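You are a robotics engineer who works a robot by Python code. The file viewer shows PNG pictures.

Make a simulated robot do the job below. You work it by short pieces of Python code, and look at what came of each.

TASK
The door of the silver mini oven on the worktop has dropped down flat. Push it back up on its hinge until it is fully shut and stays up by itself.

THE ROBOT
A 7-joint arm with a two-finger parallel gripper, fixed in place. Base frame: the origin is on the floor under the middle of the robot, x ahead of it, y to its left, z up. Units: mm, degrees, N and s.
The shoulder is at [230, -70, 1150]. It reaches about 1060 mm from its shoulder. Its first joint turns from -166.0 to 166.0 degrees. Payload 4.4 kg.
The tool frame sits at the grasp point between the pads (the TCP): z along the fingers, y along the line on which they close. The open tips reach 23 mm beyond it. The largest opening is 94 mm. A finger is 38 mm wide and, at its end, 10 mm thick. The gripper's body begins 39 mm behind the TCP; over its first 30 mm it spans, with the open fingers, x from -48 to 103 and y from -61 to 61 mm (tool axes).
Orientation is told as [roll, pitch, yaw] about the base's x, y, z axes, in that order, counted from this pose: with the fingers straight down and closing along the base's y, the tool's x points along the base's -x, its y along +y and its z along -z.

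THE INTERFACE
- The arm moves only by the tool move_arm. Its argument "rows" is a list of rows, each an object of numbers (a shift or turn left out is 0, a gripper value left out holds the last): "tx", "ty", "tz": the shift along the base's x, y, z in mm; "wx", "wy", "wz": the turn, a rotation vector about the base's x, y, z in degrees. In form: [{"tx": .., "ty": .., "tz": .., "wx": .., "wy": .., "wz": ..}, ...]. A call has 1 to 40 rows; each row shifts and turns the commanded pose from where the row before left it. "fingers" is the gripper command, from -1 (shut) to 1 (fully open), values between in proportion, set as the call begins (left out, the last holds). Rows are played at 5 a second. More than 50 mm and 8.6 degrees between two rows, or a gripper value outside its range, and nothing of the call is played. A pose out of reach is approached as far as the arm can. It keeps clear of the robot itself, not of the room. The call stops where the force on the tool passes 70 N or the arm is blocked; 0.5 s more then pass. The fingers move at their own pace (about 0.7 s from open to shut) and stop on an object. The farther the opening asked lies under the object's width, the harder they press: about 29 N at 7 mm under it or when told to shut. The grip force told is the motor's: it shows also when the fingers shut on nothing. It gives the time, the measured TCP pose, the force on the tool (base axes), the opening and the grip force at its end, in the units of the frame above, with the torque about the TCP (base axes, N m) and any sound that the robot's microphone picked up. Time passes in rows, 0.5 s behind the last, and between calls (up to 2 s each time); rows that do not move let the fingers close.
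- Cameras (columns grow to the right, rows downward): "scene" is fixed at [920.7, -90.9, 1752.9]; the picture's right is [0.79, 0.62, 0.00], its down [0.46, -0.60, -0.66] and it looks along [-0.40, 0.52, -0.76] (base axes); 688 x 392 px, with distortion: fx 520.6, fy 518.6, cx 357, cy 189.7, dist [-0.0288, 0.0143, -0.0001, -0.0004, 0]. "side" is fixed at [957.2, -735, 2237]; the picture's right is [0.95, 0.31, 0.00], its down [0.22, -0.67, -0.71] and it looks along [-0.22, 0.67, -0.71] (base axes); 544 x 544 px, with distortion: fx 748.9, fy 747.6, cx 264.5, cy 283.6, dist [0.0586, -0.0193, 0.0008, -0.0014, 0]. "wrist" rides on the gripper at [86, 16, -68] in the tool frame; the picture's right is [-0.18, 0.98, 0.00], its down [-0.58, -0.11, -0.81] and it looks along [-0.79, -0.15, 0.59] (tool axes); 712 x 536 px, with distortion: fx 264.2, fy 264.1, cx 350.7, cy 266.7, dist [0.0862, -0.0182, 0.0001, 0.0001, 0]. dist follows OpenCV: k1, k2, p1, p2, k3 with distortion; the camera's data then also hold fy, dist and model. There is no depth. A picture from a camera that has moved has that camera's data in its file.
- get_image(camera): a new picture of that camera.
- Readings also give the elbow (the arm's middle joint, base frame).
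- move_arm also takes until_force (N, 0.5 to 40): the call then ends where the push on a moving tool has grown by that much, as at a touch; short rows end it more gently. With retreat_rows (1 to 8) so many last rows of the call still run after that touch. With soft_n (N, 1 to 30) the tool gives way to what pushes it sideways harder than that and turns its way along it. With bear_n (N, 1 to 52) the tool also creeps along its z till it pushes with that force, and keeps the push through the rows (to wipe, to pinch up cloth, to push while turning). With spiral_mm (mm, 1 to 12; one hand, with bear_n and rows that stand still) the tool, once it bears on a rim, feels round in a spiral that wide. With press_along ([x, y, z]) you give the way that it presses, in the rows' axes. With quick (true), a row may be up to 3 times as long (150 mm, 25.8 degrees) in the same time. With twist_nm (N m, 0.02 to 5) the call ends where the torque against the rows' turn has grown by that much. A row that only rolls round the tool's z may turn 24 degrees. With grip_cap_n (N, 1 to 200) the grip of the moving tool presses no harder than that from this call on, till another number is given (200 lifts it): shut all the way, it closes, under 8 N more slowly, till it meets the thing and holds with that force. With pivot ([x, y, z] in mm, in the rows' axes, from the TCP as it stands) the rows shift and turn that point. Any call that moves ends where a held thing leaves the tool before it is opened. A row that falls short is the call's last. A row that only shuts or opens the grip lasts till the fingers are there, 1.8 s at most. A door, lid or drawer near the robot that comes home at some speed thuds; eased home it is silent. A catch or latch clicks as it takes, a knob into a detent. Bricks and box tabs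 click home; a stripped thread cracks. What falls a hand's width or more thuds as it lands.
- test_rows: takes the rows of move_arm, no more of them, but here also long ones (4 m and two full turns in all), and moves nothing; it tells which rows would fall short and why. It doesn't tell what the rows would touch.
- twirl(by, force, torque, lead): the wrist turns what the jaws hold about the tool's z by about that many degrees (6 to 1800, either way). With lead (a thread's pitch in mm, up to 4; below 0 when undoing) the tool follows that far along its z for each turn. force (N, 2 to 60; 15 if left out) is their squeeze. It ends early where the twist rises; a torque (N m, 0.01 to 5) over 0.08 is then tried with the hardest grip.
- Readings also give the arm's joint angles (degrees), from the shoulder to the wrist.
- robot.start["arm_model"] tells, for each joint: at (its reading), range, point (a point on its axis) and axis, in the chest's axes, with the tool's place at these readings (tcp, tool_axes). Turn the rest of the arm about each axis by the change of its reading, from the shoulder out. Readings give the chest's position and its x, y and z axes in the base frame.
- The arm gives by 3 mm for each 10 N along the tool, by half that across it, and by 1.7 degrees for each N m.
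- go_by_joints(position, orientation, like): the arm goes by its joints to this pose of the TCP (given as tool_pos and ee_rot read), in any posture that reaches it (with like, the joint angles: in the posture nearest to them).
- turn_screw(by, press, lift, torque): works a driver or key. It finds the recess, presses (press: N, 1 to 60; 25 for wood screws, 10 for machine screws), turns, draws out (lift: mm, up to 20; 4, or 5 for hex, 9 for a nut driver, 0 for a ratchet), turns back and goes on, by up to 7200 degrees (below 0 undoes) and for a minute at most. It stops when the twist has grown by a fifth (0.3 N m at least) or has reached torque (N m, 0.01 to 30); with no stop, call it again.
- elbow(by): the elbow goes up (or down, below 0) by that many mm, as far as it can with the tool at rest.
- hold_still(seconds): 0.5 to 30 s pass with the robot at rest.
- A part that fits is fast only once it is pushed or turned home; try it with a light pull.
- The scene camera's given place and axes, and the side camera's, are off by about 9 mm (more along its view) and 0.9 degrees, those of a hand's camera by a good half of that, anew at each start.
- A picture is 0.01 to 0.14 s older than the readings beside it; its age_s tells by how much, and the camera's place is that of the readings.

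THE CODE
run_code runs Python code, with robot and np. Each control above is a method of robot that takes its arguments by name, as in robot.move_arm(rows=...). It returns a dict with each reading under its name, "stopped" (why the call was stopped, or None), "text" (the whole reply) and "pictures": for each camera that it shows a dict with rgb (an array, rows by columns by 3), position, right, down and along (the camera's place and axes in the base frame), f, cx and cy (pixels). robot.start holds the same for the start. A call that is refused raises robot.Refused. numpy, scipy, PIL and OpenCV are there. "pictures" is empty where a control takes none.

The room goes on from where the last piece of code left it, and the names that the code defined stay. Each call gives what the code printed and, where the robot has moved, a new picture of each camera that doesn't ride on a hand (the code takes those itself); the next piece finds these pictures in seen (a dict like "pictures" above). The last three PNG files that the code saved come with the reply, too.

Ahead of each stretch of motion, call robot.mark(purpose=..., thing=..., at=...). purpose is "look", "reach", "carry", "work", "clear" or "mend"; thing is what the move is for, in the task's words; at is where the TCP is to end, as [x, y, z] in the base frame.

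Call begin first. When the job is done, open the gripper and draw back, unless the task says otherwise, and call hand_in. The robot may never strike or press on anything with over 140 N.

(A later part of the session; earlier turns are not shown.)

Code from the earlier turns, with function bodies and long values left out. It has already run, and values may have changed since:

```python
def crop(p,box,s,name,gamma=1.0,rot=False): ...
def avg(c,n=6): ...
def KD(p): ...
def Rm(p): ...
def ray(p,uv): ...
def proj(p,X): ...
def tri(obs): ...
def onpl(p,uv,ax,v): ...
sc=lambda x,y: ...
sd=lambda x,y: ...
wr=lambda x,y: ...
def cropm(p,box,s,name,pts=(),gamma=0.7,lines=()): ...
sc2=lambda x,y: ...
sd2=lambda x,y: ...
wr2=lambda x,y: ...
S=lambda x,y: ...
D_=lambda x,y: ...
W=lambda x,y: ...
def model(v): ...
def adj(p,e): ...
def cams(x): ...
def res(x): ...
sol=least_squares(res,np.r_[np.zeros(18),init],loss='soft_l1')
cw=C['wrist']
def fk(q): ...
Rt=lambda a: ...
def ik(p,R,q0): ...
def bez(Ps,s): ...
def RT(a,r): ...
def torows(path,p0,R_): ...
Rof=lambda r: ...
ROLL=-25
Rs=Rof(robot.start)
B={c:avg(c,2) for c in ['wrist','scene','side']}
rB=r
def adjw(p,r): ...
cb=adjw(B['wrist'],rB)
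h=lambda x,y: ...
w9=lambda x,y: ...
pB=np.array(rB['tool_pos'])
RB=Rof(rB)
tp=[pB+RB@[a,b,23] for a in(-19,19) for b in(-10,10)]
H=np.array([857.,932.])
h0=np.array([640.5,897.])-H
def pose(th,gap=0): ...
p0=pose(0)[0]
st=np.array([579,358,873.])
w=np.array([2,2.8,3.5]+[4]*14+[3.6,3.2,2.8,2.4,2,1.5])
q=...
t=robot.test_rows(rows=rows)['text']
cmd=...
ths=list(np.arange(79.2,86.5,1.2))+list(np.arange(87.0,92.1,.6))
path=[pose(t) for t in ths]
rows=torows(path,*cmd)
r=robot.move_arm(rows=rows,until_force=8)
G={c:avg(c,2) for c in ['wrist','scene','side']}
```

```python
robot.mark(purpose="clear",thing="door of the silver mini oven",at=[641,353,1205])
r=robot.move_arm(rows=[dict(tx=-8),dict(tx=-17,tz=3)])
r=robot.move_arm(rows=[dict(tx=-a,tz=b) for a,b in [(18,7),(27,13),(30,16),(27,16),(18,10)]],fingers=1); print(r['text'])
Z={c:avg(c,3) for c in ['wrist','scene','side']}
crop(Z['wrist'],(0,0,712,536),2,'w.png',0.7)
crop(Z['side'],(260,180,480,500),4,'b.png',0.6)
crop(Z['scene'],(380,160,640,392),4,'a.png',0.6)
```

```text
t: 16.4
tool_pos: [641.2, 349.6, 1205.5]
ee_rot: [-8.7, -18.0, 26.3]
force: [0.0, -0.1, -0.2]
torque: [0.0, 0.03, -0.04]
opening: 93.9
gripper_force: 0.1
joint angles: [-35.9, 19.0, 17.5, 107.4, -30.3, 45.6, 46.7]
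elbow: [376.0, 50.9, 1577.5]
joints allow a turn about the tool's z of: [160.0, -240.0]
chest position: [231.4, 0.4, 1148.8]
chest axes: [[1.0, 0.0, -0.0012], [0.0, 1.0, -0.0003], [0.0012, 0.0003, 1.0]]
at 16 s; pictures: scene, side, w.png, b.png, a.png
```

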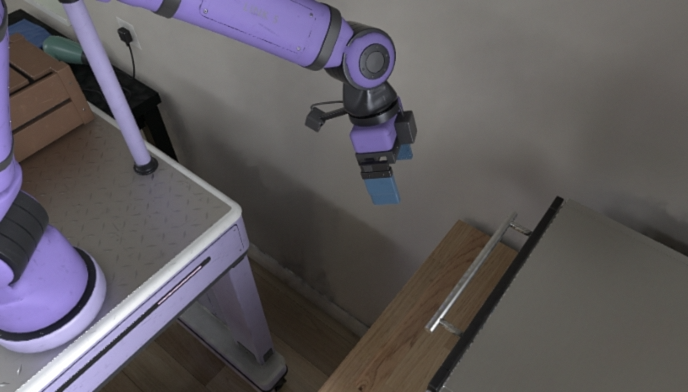

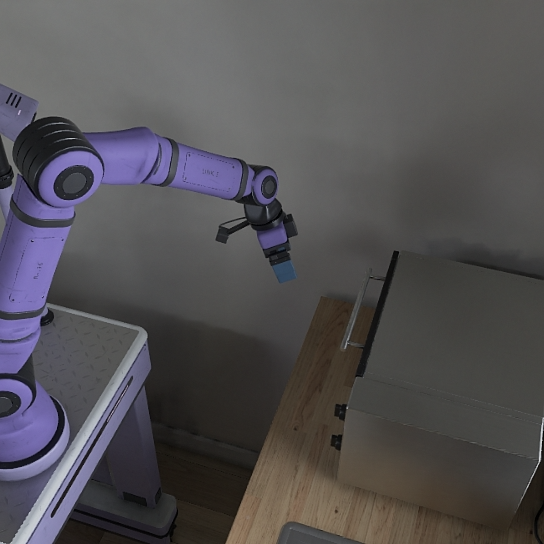

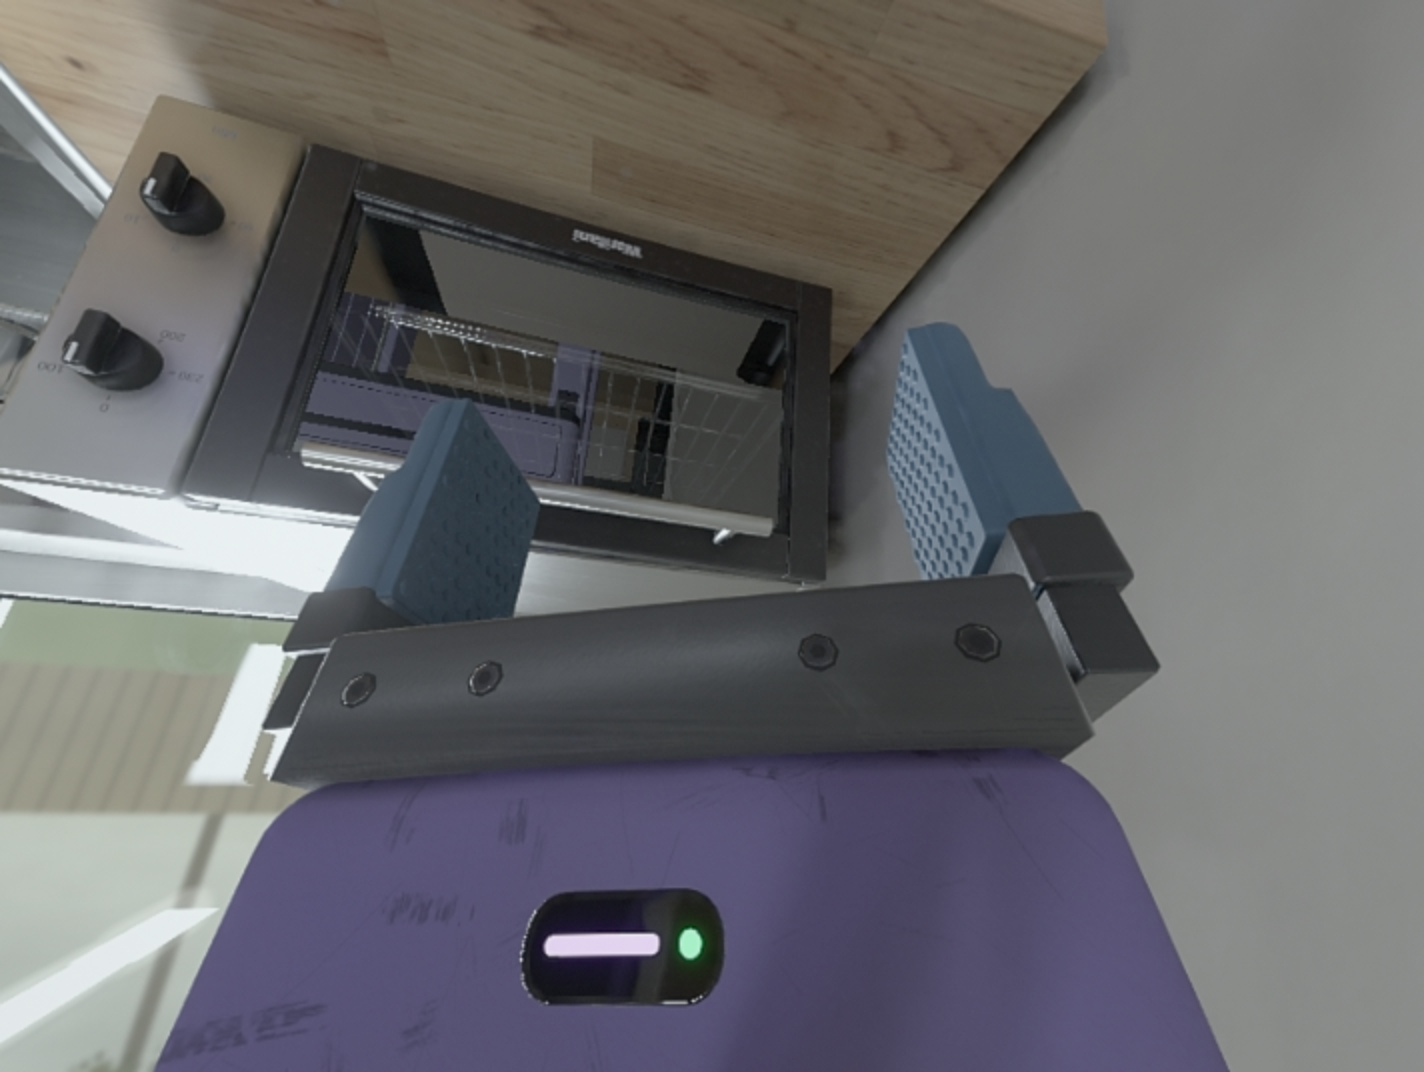

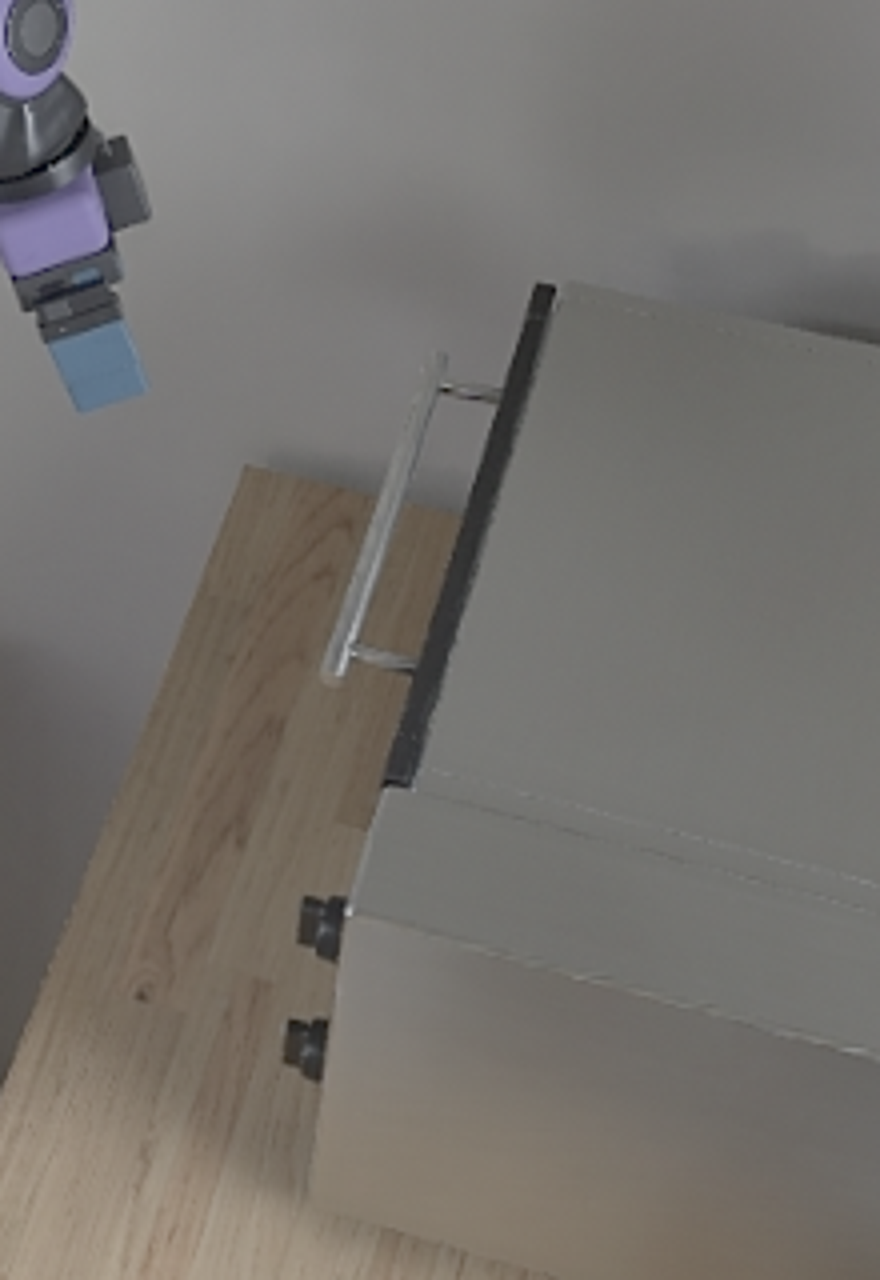

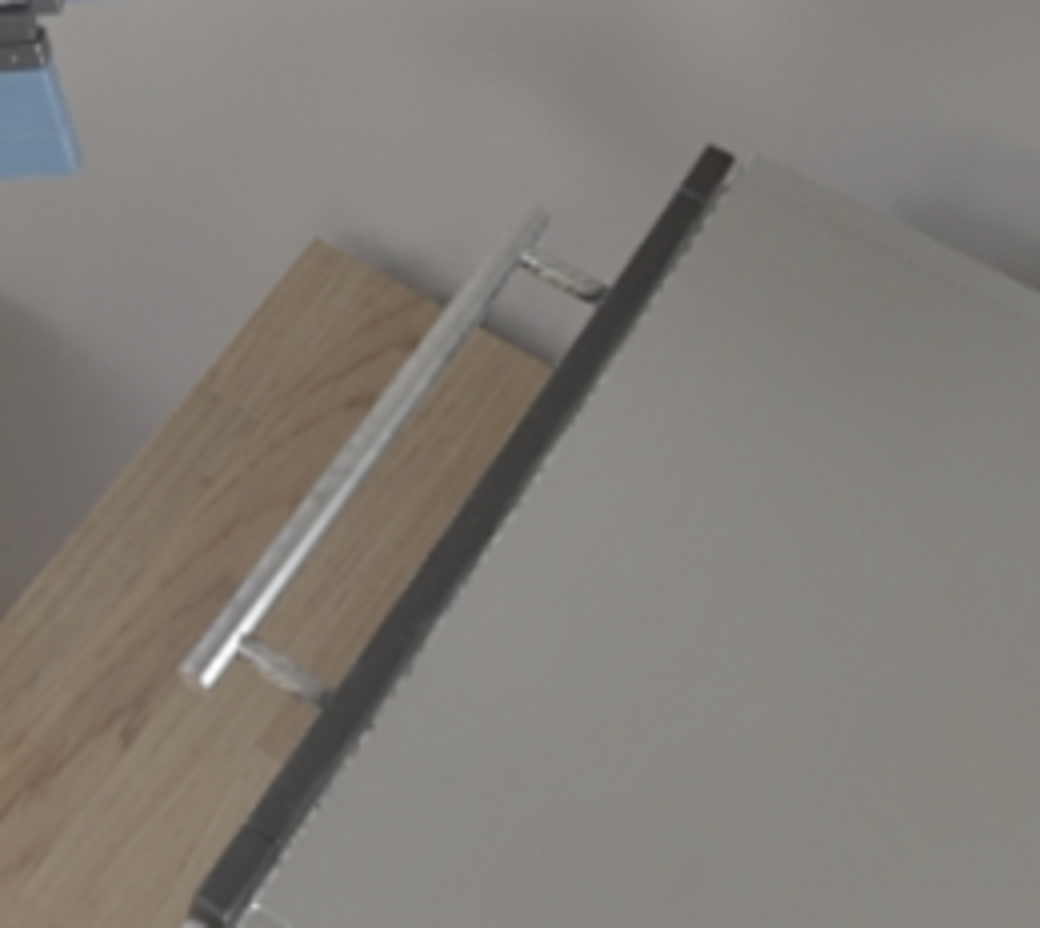

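Request:
hand_in()

```text
Handed in.
```

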